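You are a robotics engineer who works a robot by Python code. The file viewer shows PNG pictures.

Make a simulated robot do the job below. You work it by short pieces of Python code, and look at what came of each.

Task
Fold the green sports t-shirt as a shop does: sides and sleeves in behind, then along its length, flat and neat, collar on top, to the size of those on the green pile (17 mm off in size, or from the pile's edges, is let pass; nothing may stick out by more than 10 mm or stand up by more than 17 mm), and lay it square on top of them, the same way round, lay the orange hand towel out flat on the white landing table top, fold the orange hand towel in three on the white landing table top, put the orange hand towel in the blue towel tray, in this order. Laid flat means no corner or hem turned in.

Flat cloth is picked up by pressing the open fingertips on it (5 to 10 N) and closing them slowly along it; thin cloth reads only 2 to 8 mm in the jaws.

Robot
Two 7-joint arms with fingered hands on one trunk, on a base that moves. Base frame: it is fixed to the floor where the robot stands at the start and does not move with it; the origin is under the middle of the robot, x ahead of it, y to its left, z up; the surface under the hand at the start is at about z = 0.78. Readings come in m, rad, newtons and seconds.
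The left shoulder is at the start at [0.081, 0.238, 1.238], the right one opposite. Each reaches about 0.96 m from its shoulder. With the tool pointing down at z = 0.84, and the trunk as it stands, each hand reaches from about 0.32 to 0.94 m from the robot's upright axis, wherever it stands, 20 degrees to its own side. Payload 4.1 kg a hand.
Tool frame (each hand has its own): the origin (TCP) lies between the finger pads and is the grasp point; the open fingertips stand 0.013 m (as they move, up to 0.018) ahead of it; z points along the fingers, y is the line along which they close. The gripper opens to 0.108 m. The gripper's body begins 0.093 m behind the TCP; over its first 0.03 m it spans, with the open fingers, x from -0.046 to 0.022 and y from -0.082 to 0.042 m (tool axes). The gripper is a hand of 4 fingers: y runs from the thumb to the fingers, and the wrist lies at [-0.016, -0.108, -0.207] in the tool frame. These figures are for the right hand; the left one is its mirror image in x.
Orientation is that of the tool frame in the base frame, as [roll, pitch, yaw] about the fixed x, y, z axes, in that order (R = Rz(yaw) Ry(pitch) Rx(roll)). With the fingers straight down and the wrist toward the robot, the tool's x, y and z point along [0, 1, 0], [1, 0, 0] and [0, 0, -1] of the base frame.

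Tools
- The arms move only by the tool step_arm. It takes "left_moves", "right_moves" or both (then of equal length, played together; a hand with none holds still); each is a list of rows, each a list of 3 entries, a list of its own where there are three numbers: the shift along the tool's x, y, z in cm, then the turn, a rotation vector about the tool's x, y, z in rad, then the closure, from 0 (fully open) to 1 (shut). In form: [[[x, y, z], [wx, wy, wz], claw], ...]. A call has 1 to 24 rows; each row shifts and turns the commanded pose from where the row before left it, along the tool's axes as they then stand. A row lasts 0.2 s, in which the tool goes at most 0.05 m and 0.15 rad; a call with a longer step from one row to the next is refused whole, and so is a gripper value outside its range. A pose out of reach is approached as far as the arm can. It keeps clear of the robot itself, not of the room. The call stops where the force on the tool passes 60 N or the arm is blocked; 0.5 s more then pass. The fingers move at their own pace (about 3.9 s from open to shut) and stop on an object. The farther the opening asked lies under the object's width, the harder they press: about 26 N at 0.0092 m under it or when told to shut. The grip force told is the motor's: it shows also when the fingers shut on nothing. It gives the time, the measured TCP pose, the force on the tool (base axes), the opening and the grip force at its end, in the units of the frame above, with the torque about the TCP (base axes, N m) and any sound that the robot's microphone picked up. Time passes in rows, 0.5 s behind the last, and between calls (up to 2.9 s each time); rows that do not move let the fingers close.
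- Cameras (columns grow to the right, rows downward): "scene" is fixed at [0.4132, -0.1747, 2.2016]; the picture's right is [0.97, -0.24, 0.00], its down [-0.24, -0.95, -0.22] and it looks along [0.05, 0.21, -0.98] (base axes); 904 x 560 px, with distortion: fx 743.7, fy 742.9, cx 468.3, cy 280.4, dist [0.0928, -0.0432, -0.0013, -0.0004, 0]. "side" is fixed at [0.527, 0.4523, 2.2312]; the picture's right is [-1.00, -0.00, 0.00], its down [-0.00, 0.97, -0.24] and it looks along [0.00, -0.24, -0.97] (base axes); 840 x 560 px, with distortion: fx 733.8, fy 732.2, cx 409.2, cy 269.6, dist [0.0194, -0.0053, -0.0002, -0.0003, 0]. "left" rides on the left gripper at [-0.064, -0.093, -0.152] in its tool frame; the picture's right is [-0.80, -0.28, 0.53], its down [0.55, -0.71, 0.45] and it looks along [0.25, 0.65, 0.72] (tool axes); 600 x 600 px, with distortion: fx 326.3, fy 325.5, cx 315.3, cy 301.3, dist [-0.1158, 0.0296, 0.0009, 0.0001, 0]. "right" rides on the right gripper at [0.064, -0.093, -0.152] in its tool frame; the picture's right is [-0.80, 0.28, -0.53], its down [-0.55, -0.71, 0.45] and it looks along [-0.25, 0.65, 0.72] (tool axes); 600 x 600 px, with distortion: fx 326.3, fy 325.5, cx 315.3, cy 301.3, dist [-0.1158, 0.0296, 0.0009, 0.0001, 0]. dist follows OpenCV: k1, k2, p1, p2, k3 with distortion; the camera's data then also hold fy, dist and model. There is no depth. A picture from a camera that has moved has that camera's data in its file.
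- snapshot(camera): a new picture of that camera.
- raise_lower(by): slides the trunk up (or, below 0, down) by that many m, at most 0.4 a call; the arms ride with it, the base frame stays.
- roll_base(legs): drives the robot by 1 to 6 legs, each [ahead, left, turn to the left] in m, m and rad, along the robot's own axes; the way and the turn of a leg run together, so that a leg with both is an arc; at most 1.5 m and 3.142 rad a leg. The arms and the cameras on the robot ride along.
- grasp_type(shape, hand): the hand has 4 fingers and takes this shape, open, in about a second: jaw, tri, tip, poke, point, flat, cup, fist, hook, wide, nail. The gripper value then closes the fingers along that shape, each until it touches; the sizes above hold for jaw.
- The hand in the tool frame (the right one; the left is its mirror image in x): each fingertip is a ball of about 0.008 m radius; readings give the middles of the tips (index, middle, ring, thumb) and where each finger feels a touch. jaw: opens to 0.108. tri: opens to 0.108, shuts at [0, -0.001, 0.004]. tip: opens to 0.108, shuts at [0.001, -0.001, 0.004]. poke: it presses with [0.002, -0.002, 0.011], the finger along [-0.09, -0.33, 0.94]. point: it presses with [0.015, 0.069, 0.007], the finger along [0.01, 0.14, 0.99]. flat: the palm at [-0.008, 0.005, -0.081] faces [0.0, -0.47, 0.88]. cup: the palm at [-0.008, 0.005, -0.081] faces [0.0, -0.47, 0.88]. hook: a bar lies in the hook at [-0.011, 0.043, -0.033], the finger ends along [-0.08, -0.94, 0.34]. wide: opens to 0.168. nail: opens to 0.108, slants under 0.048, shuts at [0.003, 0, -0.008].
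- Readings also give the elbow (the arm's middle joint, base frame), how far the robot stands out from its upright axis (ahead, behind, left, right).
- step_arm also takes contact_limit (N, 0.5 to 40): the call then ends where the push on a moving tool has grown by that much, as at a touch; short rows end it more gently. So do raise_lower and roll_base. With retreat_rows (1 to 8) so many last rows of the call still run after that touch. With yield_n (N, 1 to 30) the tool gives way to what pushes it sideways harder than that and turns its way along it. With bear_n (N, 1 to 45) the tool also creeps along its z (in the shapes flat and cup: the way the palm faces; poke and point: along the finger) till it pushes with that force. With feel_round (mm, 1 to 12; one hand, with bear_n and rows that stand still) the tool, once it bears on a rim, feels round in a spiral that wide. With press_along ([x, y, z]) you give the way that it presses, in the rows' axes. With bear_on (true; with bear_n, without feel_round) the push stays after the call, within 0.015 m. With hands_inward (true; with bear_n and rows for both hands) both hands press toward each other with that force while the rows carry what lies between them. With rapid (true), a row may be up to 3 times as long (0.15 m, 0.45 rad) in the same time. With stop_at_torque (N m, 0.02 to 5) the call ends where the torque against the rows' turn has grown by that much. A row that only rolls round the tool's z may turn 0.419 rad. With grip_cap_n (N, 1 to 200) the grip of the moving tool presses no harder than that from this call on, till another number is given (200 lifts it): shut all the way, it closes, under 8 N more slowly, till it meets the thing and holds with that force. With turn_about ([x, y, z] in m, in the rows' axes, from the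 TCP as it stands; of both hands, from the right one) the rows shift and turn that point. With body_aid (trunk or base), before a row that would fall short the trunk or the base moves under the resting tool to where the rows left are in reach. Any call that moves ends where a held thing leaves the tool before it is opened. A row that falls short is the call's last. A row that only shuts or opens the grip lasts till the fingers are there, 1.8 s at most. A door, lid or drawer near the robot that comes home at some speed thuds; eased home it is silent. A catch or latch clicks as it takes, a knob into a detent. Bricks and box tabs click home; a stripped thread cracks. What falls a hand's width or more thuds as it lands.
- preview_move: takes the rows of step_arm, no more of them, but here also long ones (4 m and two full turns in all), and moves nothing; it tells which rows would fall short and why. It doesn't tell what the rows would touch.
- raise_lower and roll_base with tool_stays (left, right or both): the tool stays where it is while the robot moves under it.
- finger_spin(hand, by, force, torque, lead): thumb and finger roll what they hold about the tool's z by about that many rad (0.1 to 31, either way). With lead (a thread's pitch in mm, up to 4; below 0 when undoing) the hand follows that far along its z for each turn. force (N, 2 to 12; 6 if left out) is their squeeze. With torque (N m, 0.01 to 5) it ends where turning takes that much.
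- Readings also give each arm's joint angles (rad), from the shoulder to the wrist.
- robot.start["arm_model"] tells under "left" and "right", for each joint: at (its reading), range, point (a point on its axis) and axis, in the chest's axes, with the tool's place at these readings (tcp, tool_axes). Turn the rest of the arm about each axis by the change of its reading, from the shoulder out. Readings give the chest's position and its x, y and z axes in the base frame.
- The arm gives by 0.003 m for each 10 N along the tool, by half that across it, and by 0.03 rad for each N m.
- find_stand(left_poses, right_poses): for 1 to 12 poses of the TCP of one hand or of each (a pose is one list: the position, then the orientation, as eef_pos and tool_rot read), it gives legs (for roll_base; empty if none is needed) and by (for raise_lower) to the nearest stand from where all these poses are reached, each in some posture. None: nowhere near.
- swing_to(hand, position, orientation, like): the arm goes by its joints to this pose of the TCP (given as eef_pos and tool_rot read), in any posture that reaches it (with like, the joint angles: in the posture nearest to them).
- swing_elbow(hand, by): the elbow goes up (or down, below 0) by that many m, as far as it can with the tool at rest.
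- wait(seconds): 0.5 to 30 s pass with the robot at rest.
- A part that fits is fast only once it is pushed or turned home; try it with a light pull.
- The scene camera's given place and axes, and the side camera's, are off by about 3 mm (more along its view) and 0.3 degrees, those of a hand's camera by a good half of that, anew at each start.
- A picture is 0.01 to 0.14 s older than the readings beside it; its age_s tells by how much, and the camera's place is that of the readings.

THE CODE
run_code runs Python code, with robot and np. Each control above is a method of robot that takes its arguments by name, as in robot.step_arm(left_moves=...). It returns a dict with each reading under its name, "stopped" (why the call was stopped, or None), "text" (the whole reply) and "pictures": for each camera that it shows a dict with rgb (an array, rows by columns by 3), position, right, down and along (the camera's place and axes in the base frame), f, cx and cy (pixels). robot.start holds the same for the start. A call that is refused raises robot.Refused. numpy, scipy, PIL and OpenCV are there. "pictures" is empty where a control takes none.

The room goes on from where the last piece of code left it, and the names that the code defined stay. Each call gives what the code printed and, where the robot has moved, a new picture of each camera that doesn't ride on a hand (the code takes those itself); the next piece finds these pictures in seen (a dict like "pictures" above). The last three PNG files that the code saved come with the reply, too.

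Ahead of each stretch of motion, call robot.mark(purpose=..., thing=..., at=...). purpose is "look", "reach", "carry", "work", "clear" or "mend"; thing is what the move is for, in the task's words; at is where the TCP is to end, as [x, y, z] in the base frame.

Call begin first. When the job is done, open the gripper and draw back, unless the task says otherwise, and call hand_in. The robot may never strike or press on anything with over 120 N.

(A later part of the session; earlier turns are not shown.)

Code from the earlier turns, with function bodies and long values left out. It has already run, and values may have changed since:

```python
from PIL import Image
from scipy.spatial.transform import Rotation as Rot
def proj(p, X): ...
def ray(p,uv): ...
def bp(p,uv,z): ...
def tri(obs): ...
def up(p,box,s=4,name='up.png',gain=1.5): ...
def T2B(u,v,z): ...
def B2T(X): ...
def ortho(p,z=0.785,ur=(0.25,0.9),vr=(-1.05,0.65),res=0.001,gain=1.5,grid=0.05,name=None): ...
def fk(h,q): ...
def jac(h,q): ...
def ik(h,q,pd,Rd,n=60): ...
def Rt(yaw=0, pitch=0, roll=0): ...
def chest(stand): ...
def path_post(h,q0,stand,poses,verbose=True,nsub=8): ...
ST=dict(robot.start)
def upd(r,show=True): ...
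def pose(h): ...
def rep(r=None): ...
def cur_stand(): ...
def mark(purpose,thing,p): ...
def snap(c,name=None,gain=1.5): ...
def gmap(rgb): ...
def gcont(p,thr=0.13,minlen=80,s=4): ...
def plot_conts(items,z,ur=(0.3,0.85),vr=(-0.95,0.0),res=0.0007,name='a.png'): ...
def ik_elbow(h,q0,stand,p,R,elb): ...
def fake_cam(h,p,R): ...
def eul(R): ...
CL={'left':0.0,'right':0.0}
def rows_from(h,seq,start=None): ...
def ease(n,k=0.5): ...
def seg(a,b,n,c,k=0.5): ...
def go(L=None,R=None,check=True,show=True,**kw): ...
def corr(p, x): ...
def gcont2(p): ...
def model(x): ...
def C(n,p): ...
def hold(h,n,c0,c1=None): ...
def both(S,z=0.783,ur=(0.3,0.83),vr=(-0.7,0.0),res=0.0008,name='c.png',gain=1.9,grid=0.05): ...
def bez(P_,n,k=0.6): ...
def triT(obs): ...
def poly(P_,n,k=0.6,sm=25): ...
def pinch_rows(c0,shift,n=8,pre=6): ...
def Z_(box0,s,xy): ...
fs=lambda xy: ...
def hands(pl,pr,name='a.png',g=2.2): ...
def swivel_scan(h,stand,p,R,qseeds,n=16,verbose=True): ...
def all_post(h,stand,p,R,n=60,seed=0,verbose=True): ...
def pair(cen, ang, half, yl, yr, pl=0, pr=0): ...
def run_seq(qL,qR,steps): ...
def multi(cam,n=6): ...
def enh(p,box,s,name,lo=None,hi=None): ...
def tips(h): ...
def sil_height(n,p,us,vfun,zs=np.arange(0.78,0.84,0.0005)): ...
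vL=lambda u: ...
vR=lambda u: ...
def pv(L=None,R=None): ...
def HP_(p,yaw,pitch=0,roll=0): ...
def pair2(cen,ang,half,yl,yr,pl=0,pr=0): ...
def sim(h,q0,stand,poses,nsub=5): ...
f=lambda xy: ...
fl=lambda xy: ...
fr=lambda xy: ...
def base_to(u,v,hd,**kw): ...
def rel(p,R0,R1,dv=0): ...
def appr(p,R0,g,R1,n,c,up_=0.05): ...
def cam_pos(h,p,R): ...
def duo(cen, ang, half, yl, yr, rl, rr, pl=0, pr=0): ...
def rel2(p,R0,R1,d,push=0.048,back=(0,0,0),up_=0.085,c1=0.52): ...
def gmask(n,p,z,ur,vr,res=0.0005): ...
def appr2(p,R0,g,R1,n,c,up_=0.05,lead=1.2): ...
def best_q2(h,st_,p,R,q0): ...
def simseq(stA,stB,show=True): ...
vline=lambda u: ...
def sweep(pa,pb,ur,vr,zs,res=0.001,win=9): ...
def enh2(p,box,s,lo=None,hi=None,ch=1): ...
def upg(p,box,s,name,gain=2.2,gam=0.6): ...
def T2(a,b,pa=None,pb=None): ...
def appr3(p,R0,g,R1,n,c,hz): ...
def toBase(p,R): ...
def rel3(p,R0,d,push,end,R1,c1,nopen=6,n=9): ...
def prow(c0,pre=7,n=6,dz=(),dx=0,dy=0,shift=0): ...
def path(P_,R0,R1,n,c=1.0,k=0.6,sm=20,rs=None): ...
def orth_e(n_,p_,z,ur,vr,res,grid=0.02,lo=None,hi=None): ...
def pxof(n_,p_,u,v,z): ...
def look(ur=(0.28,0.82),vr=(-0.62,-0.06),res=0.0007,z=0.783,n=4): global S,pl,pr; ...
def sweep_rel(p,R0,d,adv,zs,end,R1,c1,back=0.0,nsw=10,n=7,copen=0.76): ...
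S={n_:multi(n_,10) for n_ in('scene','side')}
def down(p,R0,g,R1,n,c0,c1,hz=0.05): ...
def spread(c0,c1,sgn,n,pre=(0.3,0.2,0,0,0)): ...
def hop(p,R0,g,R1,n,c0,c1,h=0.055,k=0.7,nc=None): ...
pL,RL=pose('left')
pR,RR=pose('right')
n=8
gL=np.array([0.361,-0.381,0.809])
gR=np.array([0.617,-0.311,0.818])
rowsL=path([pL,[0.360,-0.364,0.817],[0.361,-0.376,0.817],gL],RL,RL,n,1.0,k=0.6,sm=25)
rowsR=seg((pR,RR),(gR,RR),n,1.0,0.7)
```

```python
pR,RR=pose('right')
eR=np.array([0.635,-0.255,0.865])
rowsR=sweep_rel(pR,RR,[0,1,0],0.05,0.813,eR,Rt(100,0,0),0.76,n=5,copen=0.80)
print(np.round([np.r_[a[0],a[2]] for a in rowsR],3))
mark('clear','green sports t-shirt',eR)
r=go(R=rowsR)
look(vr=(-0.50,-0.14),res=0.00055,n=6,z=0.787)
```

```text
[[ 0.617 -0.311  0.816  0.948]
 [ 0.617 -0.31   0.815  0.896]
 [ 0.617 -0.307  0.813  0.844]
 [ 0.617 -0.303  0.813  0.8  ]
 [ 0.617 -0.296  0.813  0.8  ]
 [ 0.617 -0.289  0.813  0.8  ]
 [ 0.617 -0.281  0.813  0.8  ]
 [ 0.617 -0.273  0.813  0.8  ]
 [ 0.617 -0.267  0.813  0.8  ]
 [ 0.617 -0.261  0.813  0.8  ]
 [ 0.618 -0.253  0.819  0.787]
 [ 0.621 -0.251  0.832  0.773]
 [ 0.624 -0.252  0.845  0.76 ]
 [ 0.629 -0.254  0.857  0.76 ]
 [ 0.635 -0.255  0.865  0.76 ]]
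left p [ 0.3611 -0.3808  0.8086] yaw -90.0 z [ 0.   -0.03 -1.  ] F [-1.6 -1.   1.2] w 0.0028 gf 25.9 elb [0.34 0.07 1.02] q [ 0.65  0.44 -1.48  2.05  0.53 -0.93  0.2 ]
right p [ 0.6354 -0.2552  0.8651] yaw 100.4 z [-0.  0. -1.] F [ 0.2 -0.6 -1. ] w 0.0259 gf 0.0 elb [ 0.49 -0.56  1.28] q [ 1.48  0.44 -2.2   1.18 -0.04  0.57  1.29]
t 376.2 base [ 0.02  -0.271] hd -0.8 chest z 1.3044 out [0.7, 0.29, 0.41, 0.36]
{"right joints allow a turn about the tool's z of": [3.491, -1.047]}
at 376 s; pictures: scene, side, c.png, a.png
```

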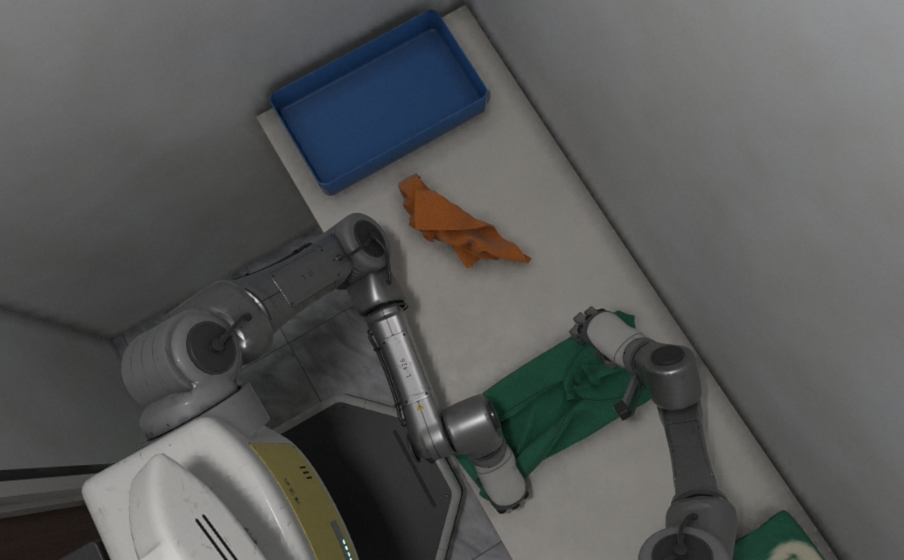

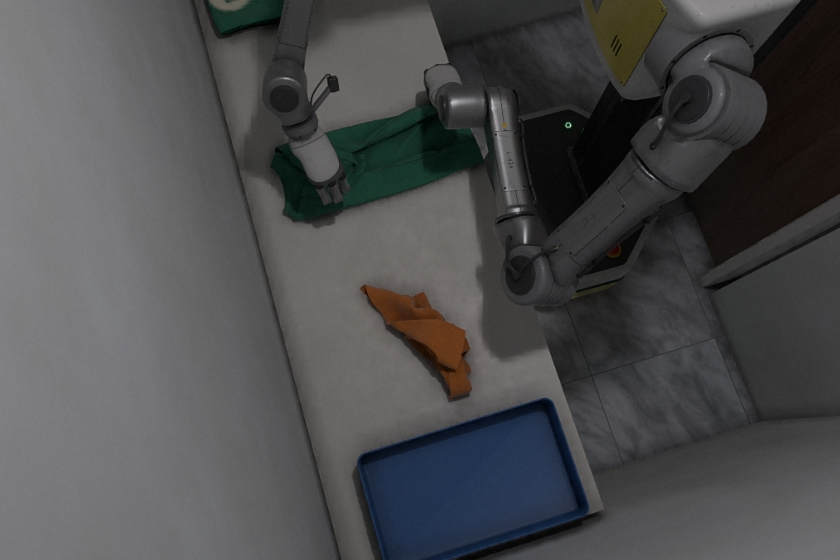

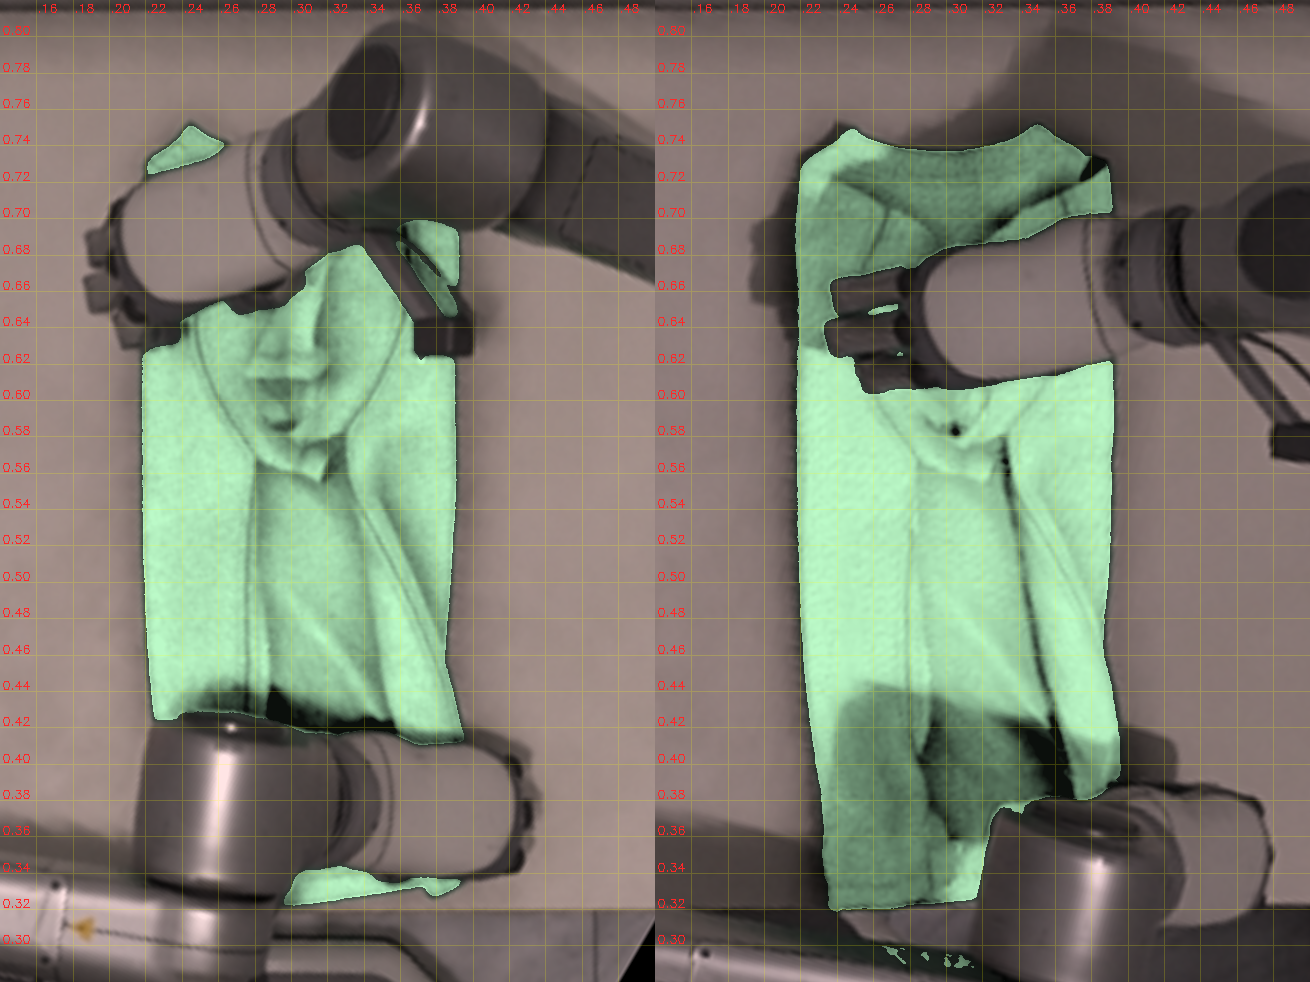

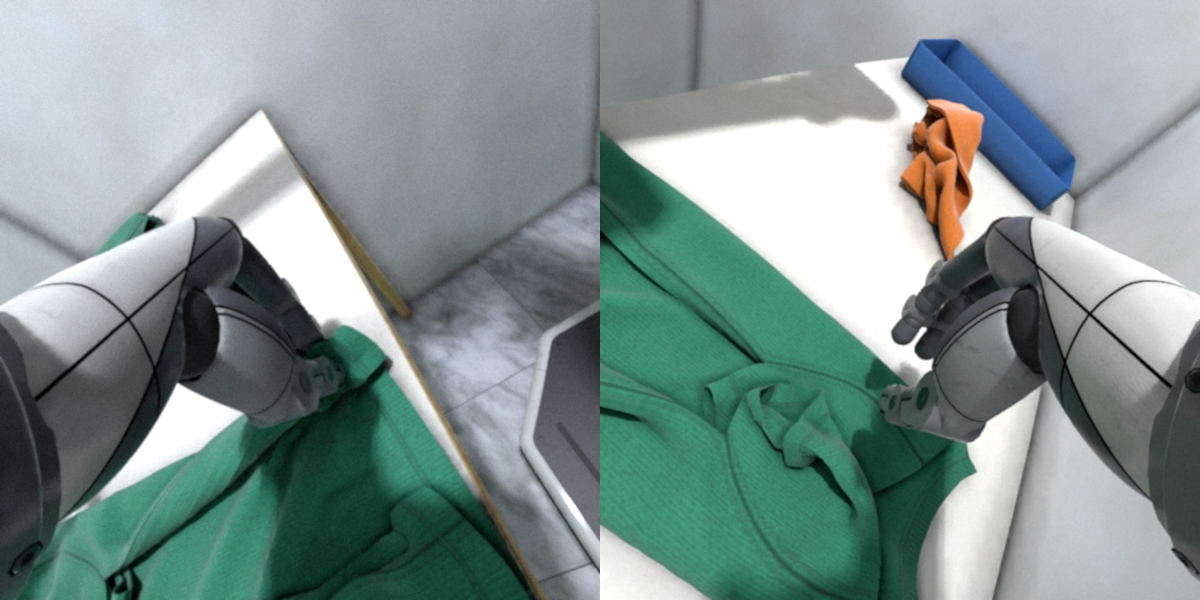

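```python
def thumb_loc(h,c): return np.array([(0.001-0.008*(1-c))*(1 if h=='right' else -1),-(0.008+0.0535*(1-c)),0.0025])
def pin_thumb(h,T,yaw,cs,dh):
    out=[]
    for c in cs:
        span=0.016+0.107*(1-c); R_=Rt(yaw,np.degrees(np.arcsin((dh+0.002)/span)),0)
        out.append((np.array(T)-R_@thumb_loc(h,c),R_,float(c)))
    return out
T=np.array([0.646,-0.362,0.7925]); cs=np.linspace(0.80,0.10,15)
seq=pin_thumb('right',T,105,cs,0.0095)
print(np.round([np.r_[a,np.degrees(np.arccos(-b[2,2])),c] for a,b,c in seq],3))
pR,RR=pose('right')
g=seq[0][0]+np.array([0,0,0.008])
rows=down(pR,RR,g,seq[0][1],10,0.76,0.80,hz=0.045)
print(pv(R=[(a,b) for a,b,c in rows]+[(seq[7][0],seq[7][1]),(seq[-1][0],seq[-1][1])]))
mark('reach','green sports t-shirt',g)
r=go(R=rows); print(tips('right'))
pr=multi('right',4); upg(pr,(140,240,400,480),4,'a.png',gain=2.4,gam=0.6);
```

```text
[[ 0.641 -0.346  0.801 17.908  0.8  ]
 [ 0.64  -0.343  0.801 15.605  0.75 ]
 [ 0.639 -0.34   0.801 13.833  0.7  ]
 [ 0.638 -0.338  0.801 12.425  0.65 ]
 [ 0.637 -0.335  0.801 11.279  0.6  ]
 [ 0.635 -0.333  0.801 10.327  0.55 ]
 [ 0.634 -0.33   0.801  9.524  0.5  ]
 [ 0.633 -0.328  0.801  8.838  0.45 ]
 [ 0.632 -0.325  0.801  8.244  0.4  ]
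 [ 0.631 -0.322  0.801  7.725  0.35 ]
 [ 0.63  -0.32   0.801  7.268  0.3  ]
 [ 0.629 -0.317  0.801  6.862  0.25 ]
 [ 0.628 -0.315  0.801  6.499  0.2  ]
 [ 0.627 -0.312  0.801  6.173  0.15 ]
 [ 0.626 -0.31   0.801  5.878  0.1  ]]
every row is in reach
left p [ 0.3611 -0.3813  0.8086] yaw -90.0 z [ 0.   -0.03 -1.  ] F [-1.6 -1.1  1.1] w 0.0028 gf 26.1 elb [0.34 0.07 1.02] q [ 0.65  0.44 -1.48  2.05  0.53 -0.93  0.2 ]
right p [ 0.6407 -0.3456  0.8082] yaw 104.7 z [-0.08  0.3  -0.95] F [ 0.3 -0.1 -1.6] w 0.022 gf 0.0 elb [ 0.44 -0.61  1.17] q [ 1.15  0.52 -2.02  0.84  0.06  1.    0.88]
t 378.7 base [ 0.02  -0.271] hd -0.8 chest z 1.3044 out [0.74, 0.29, 0.41, 0.42]
{"right joints allow a turn about the tool's z of": [4.363, -0.524]}
[[ 0.62726288 -0.32847582  0.81011795]
 [ 0.64527572 -0.32502008  0.80999408]
 [ 0.66276603 -0.32151698  0.81319055]
 [ 0.64586236 -0.36276423  0.79920126]]
at 379 s; pictures: scene, side, a.png
```

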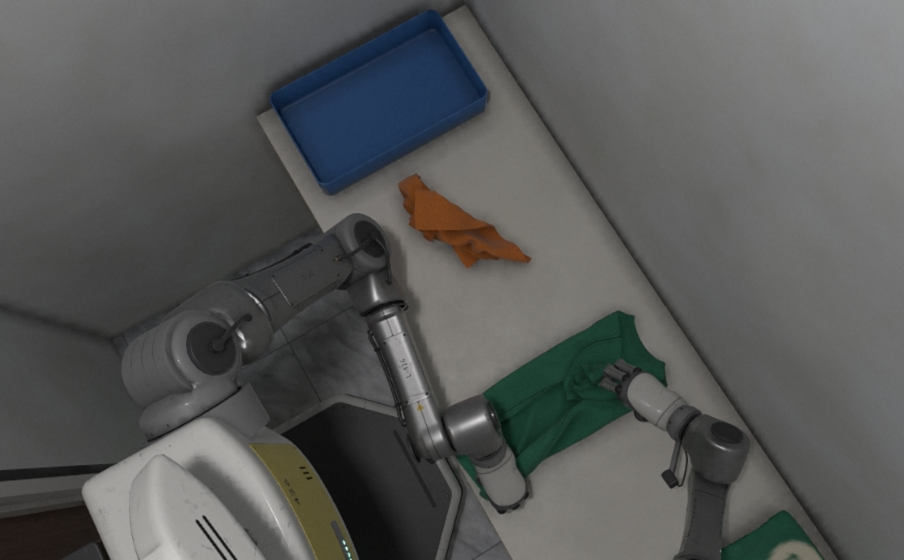

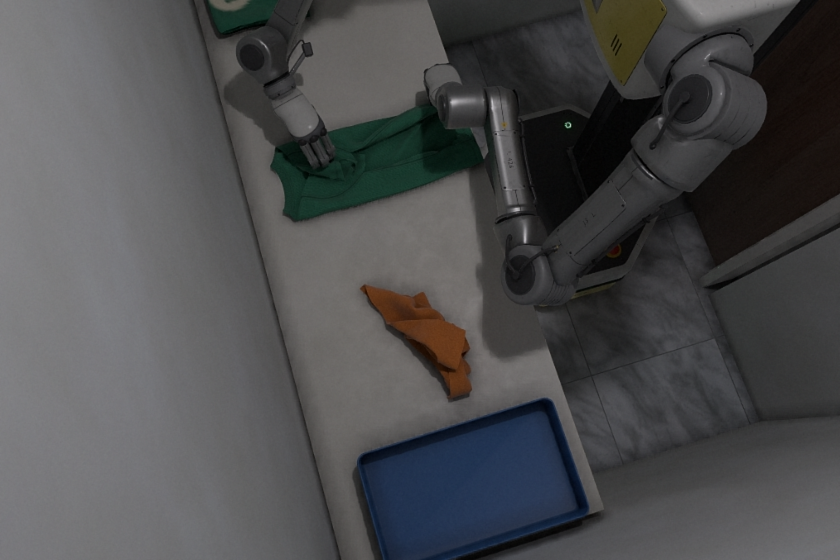

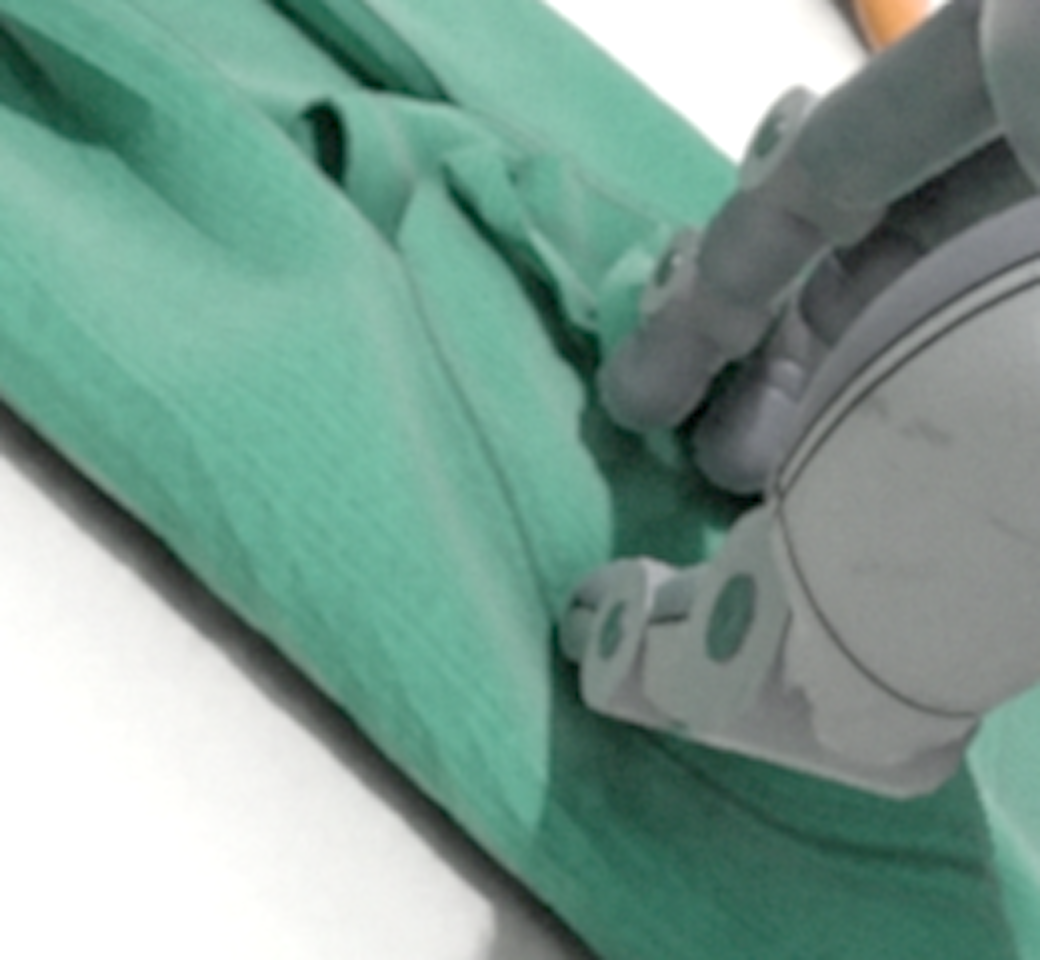

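```python
full=[(seq[0][0]+np.array([0,0,0.004]),seq[0][1],0.8),seq[0],seq[0],seq[0],seq[0]]+seq[1:]+[seq[-1]]
mark('mend','green sports t-shirt',seq[-1][0])
r=upd(robot.step_arm(right_moves=rows_from('right',full),bear_n=4)); CL['right']=0.1
print(tips('right'))
look(vr=(-0.50,-0.14),res=0.00055,n=6,z=0.787)
```

```text
left p [ 0.3612 -0.3811  0.8086] yaw -90.0 z [ 0.   -0.03 -1.  ] F [-1.3 -1.1  1. ] w 0.0028 gf 26.3 elb [0.34 0.07 1.02] q [ 0.65  0.44 -1.48  2.05  0.53 -0.92  0.19]
right p [ 0.6252 -0.309   0.7994] yaw 104.9 z [-0.02  0.09 -1.  ] F [-0.1 -0.1  2. ] w 0.1008 gf 9.6 elb [ 0.46 -0.59  1.21] q [ 1.26  0.49 -2.1   1.03 -0.07  0.72  1.06]
t 383.2 base [ 0.02  -0.271] hd -0.8 chest z 1.3044 out [0.71, 0.29, 0.41, 0.4]
{"right joints allow a turn about the tool's z of": [4.189, -0.873]}
[[ 0.60259652 -0.25750692  0.79949633]
 [ 0.61961694 -0.25303986  0.80113366]
 [ 0.63751511 -0.24799591  0.80451361]
 [ 0.64898402 -0.36574863  0.79103581]]
at 384 s; pictures: scene, side, c.png, a.png
```

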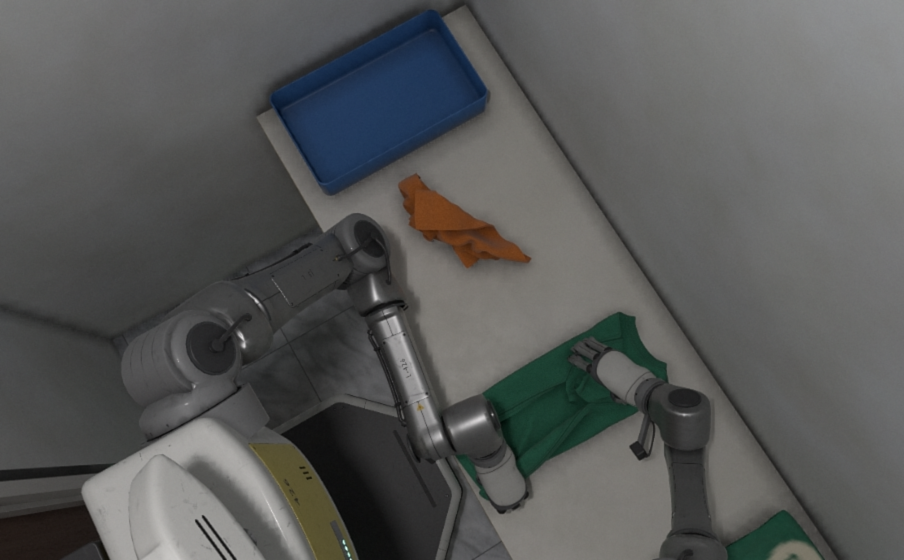

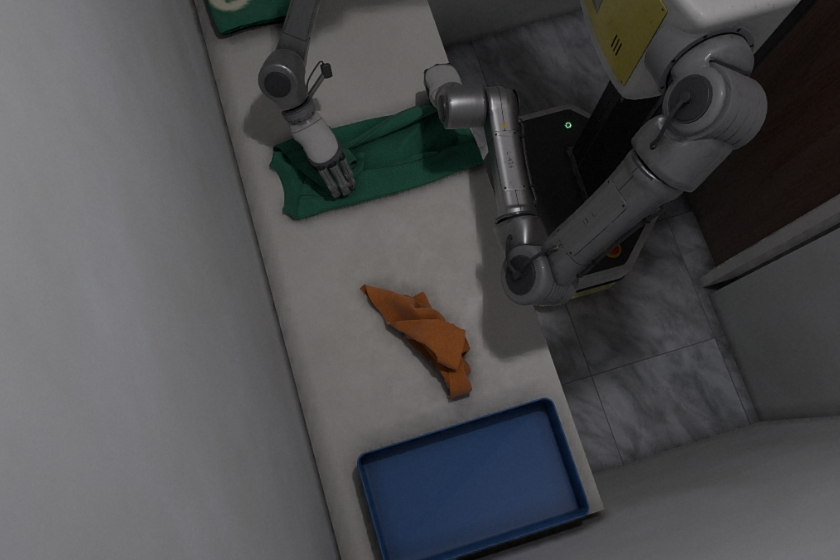

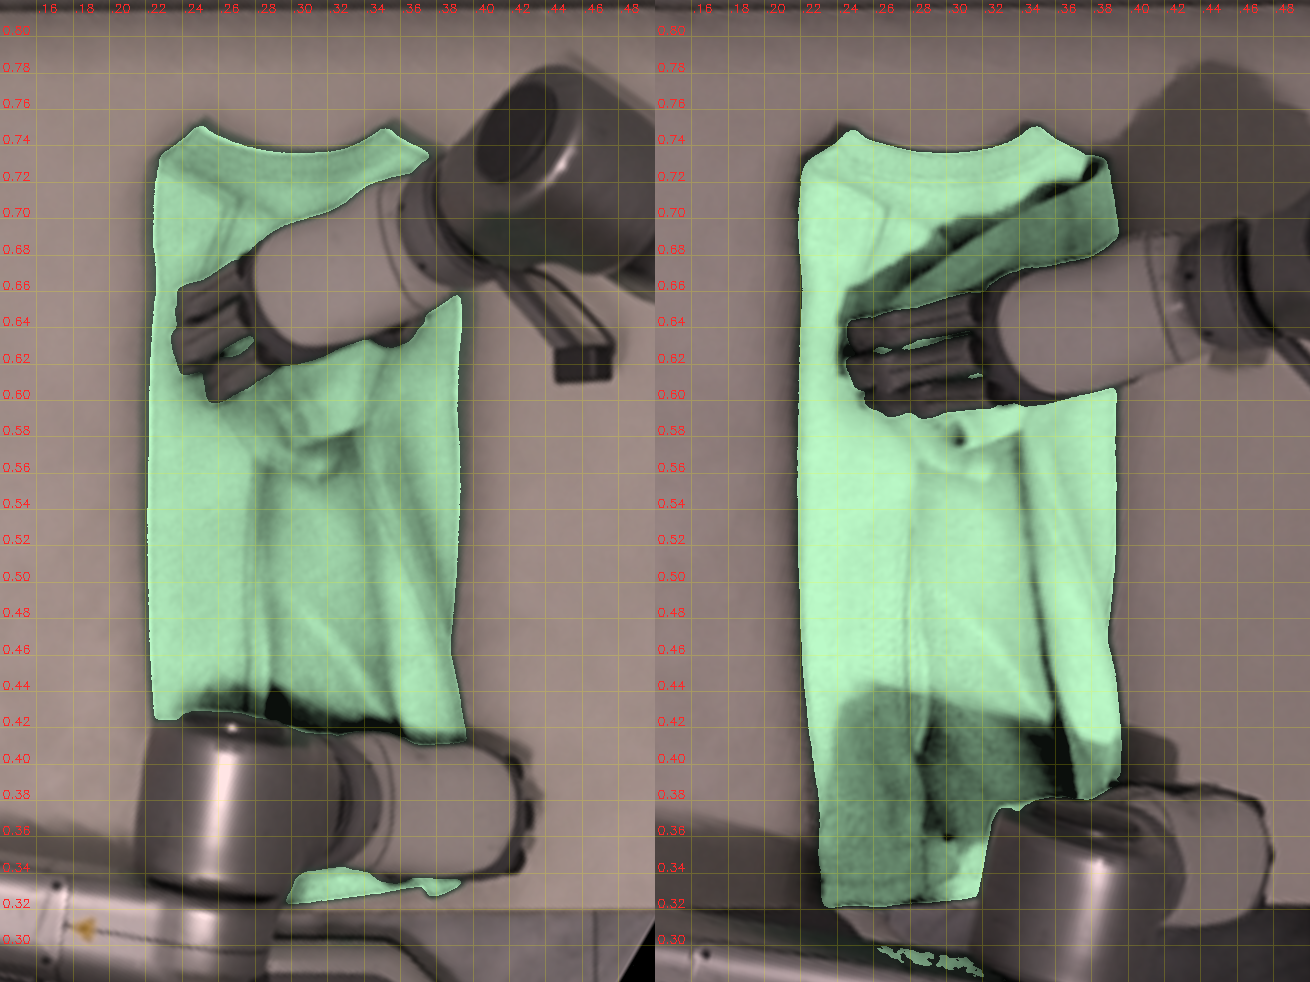

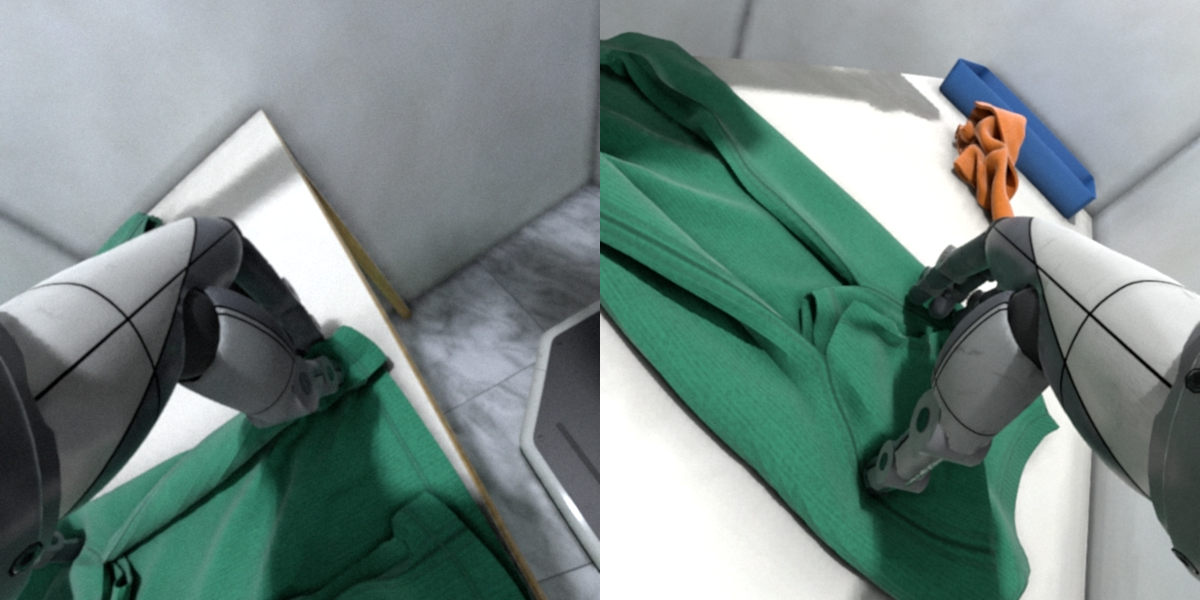

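```python
pL,RL=pose('left')
rows=[]
p1=np.array([0.361,-0.372,0.801])
for i,s in enumerate(ease(3,0.5)): rows.append((pL+(p1-pL)*s,RL,1.0))
for i in range(6): rows.append((p1+np.array([0,0.002*(i+1),0.0008*(i+1)]),RL,1-0.053*(i+1)))
p2=rows[-1][0]; R1=Rt(-90,-6,0); e=np.array([0.47,-0.335,0.852])
rv=Rot.from_matrix(RL.T@R1).as_rotvec()
for i,(q,s) in enumerate(zip(bez([p2,p2+[0,0.008,0.05],[0.41,-0.345,0.855],e],9,0.6),ease(9,0.6))): rows.append((q,RL@Rot.from_rotvec(rv*s).as_matrix(),max(0.3,0.68-0.05*(i+1))))
mark('clear','green sports t-shirt',e)
r=go(L=rows)
look(vr=(-0.50,-0.14),res=0.00055,n=6,z=0.787)
```

```text
left p [ 0.4695 -0.3348  0.8524] yaw -90.0 z [-0.    0.1  -0.99] F [-2.4 -1.1 -2. ] w 0.0763 gf 0.0 elb [0.41 0.09 1.11] q [ 0.9   0.54 -1.4   1.99  0.9  -0.96  0.08]
right p [ 0.6254 -0.3098  0.7997] yaw 104.9 z [-0.02  0.09 -1.  ] F [ 0.5 -0.7  1.9] w 0.0969 gf 0.1 elb [ 0.46 -0.6   1.21] q [ 1.26  0.49 -2.11  1.03 -0.07  0.72  1.06]
t 388.2 base [ 0.02  -0.271] hd -0.8 chest z 1.3044 out [0.71, 0.29, 0.42, 0.4]
{"left joints allow a turn about the tool's z of": [3.316, -1.92]}
at 388 s; pictures: scene, side, c.png, a.png
```

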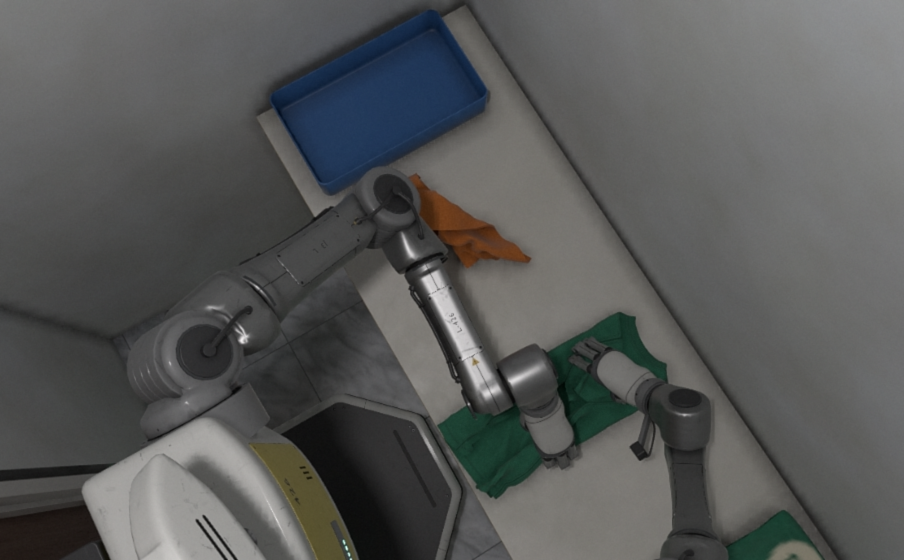

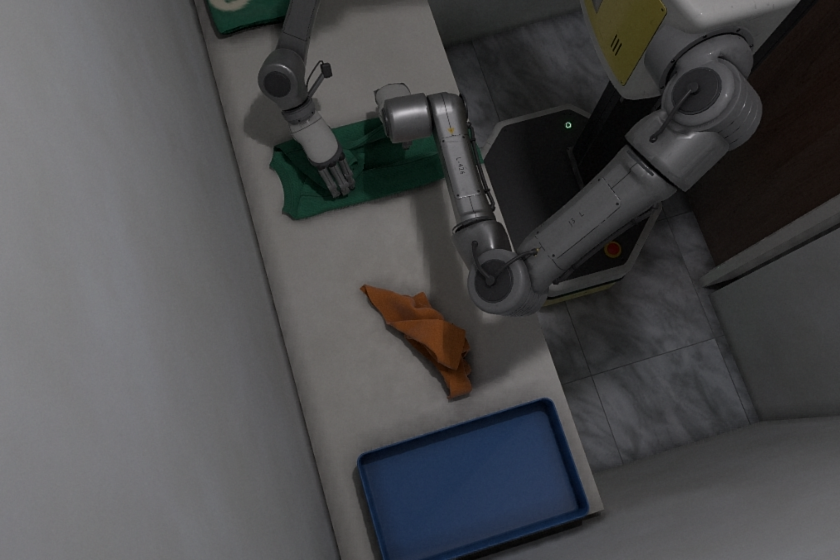

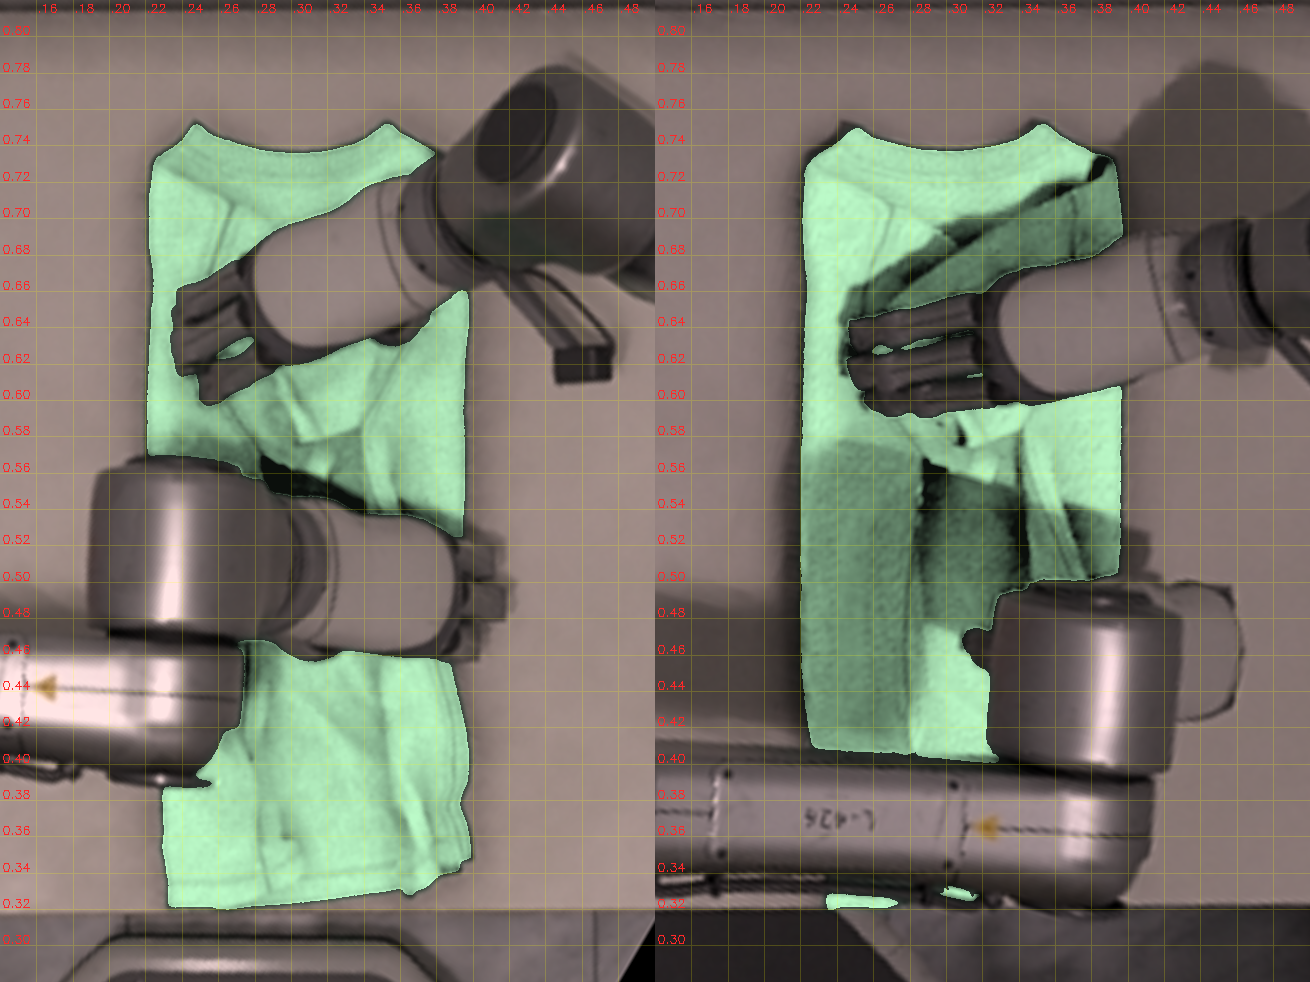

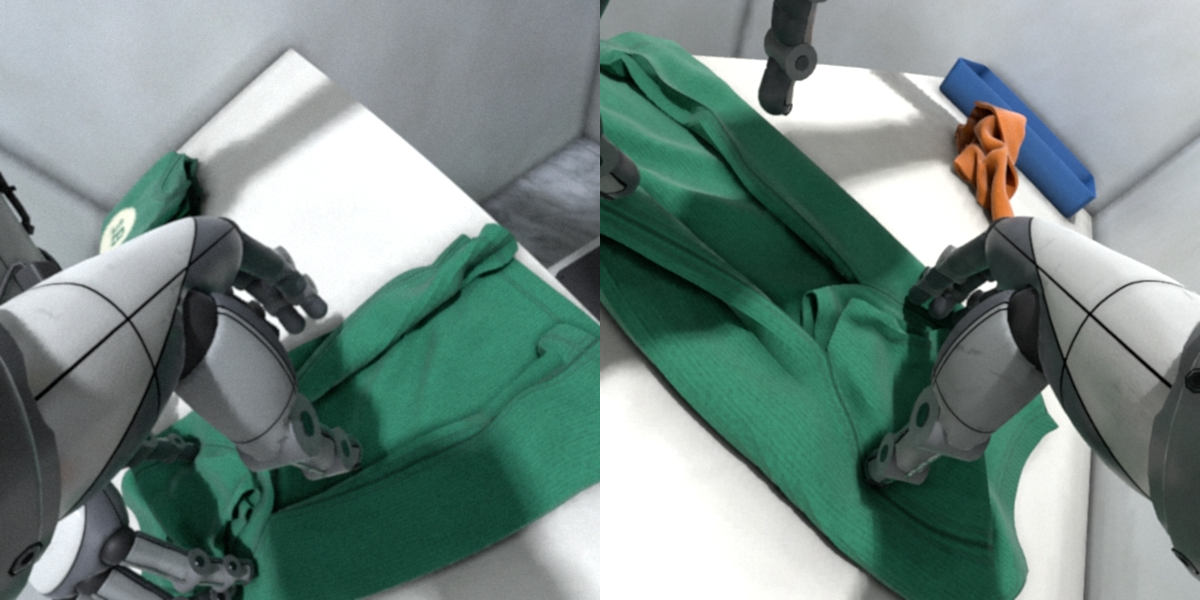

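```python
pl=multi('left',8); pr=multi('right',8)
Image.fromarray(np.hstack([upg(pl,(280,200,600,440),3,None,gain=2.2,gam=0.65),upg(pr,(0,160,260,400),3,None,gain=2.2,gam=0.65)])).save('a.png')
Image.fromarray(np.hstack([orth_e(n_,p_,0.80,(0.31,0.60),(-0.42,-0.30),0.0003,grid=0.01) for n_,p_ in(('scene',S['scene']),('side',S['side']),('left',pl),('right',pr))])).save('b.png')
```

```text
at 388 s; pictures: a.png, b.png
```

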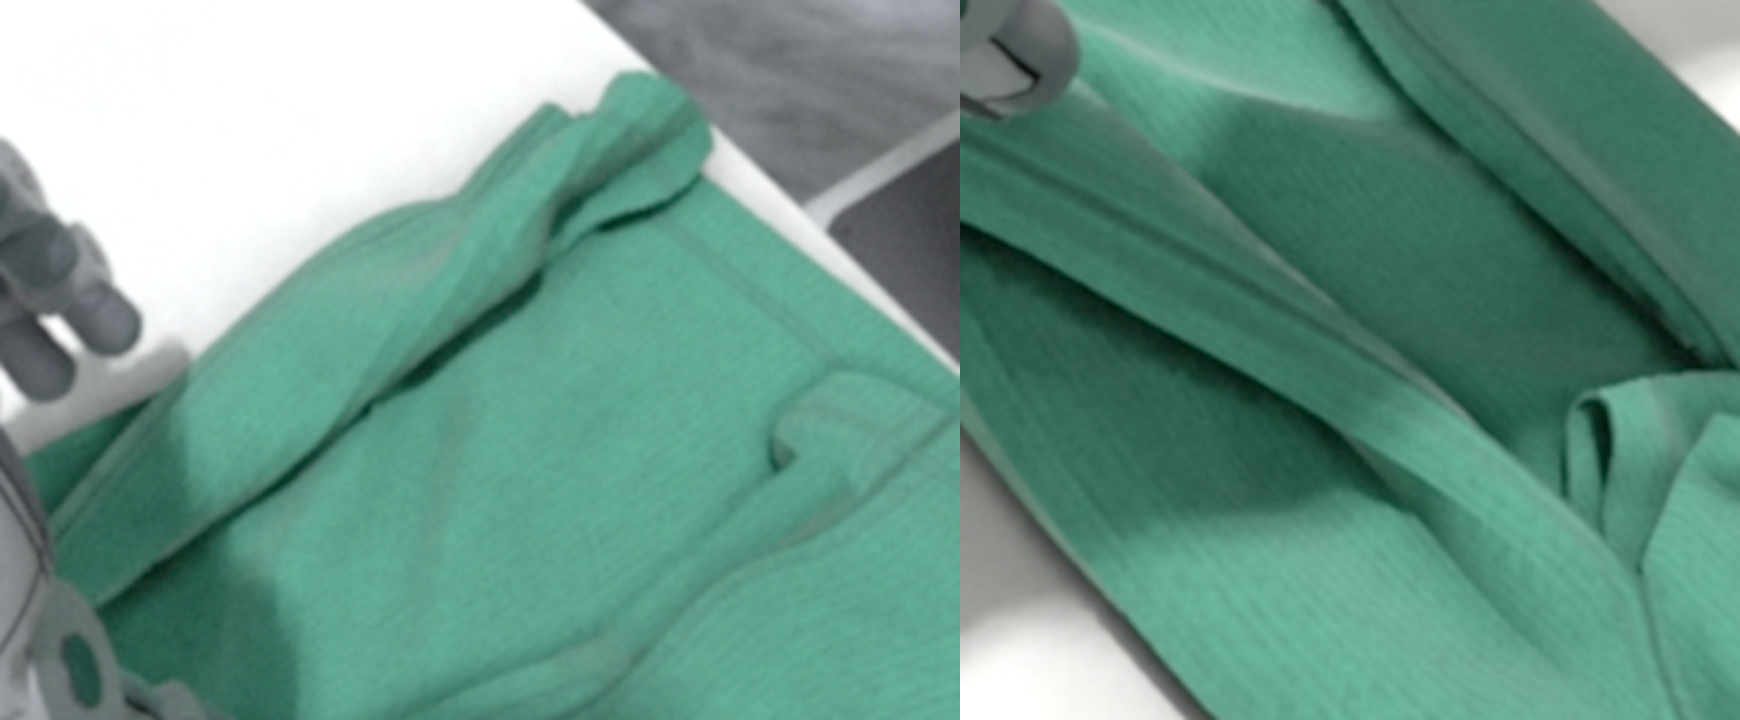

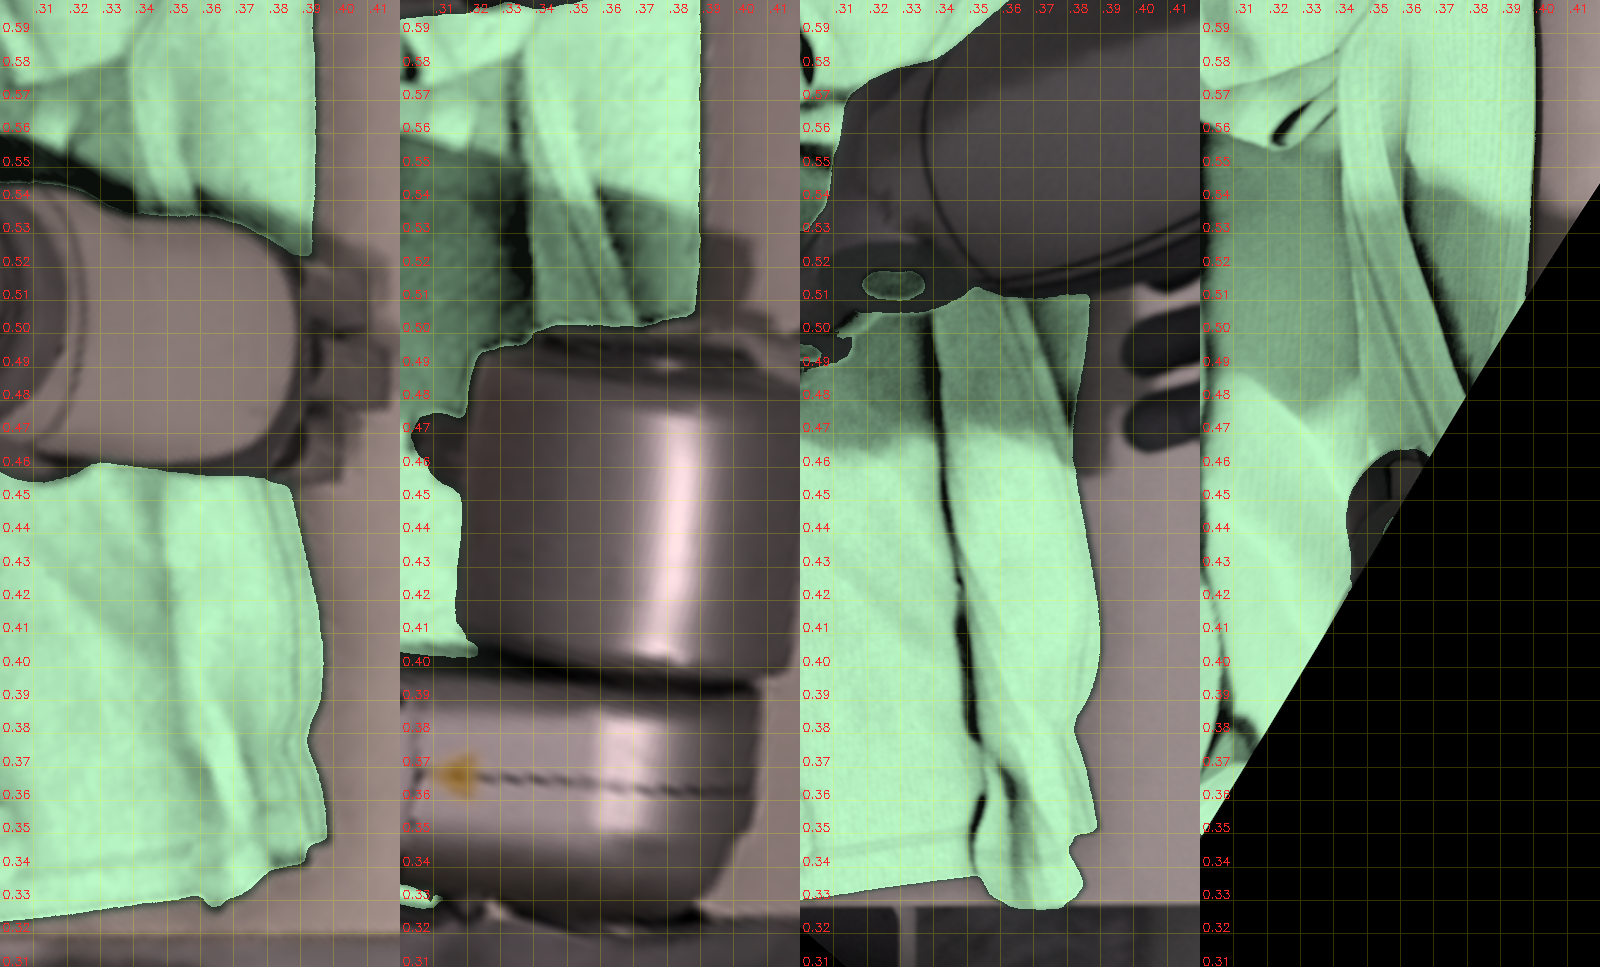

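```python
pL,RL=pose('left')
R1=Rt(-88,-12,12); loc=np.array(ST['left_fingertips'][0]); off=R1@loc
I0=np.array([0.529,-0.3775,0.7955])
rows=down(pL,RL,I0-off,R1,8,0.3,0.3,hz=0.03)
pts=poly([I0,[0.50,-0.369,0.7955],[0.46,-0.360,0.7955],[0.41,-0.355,0.7955],[0.36,-0.352,0.7955],[0.340,-0.348,0.7965]],16,0.35,15)
rows+=[(q-off,R1,0.3) for q in pts]
print(np.round(rows[-1][0]+R1@np.array(ST['left_fingertips'][3]),3))
mark('mend','green sports t-shirt',rows[-1][0])
r=go(L=rows); print(tips('left'))
look(vr=(-0.50,-0.14),res=0.00055,n=6,z=0.787)
```

```text
[ 0.35  -0.26   0.819]
left p [ 0.3464 -0.3047  0.8116] yaw -88.1 z [ 0.2   0.21 -0.96] F [-0.2 -0.6 -1. ] w 0.077 gf 0.0 elb [0.34 0.1  1.03] q [ 0.65  0.5  -1.61  2.21  0.27 -1.25  0.29]
right p [ 0.6251 -0.3095  0.7996] yaw 104.9 z [-0.02  0.09 -1.  ] F [ 0.6 -0.2  1.3] w 0.0963 gf 0.0 elb [ 0.46 -0.6   1.21] q [ 1.26  0.49 -2.1   1.03 -0.07  0.72  1.06]
t 393.4 base [ 0.02  -0.271] hd -0.8 chest z 1.3038 out [0.71, 0.29, 0.44, 0.4]
{"left joints allow a turn about the tool's z of": [3.142, -2.269]}
[[ 0.34017693 -0.34770375  0.79656701]
 [ 0.35809001 -0.34800186  0.80079106]
 [ 0.37548707 -0.34924479  0.80793931]
 [ 0.35065415 -0.25975383  0.81899803]]
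at 393 s; pictures: scene, side, c.png, a.png
```

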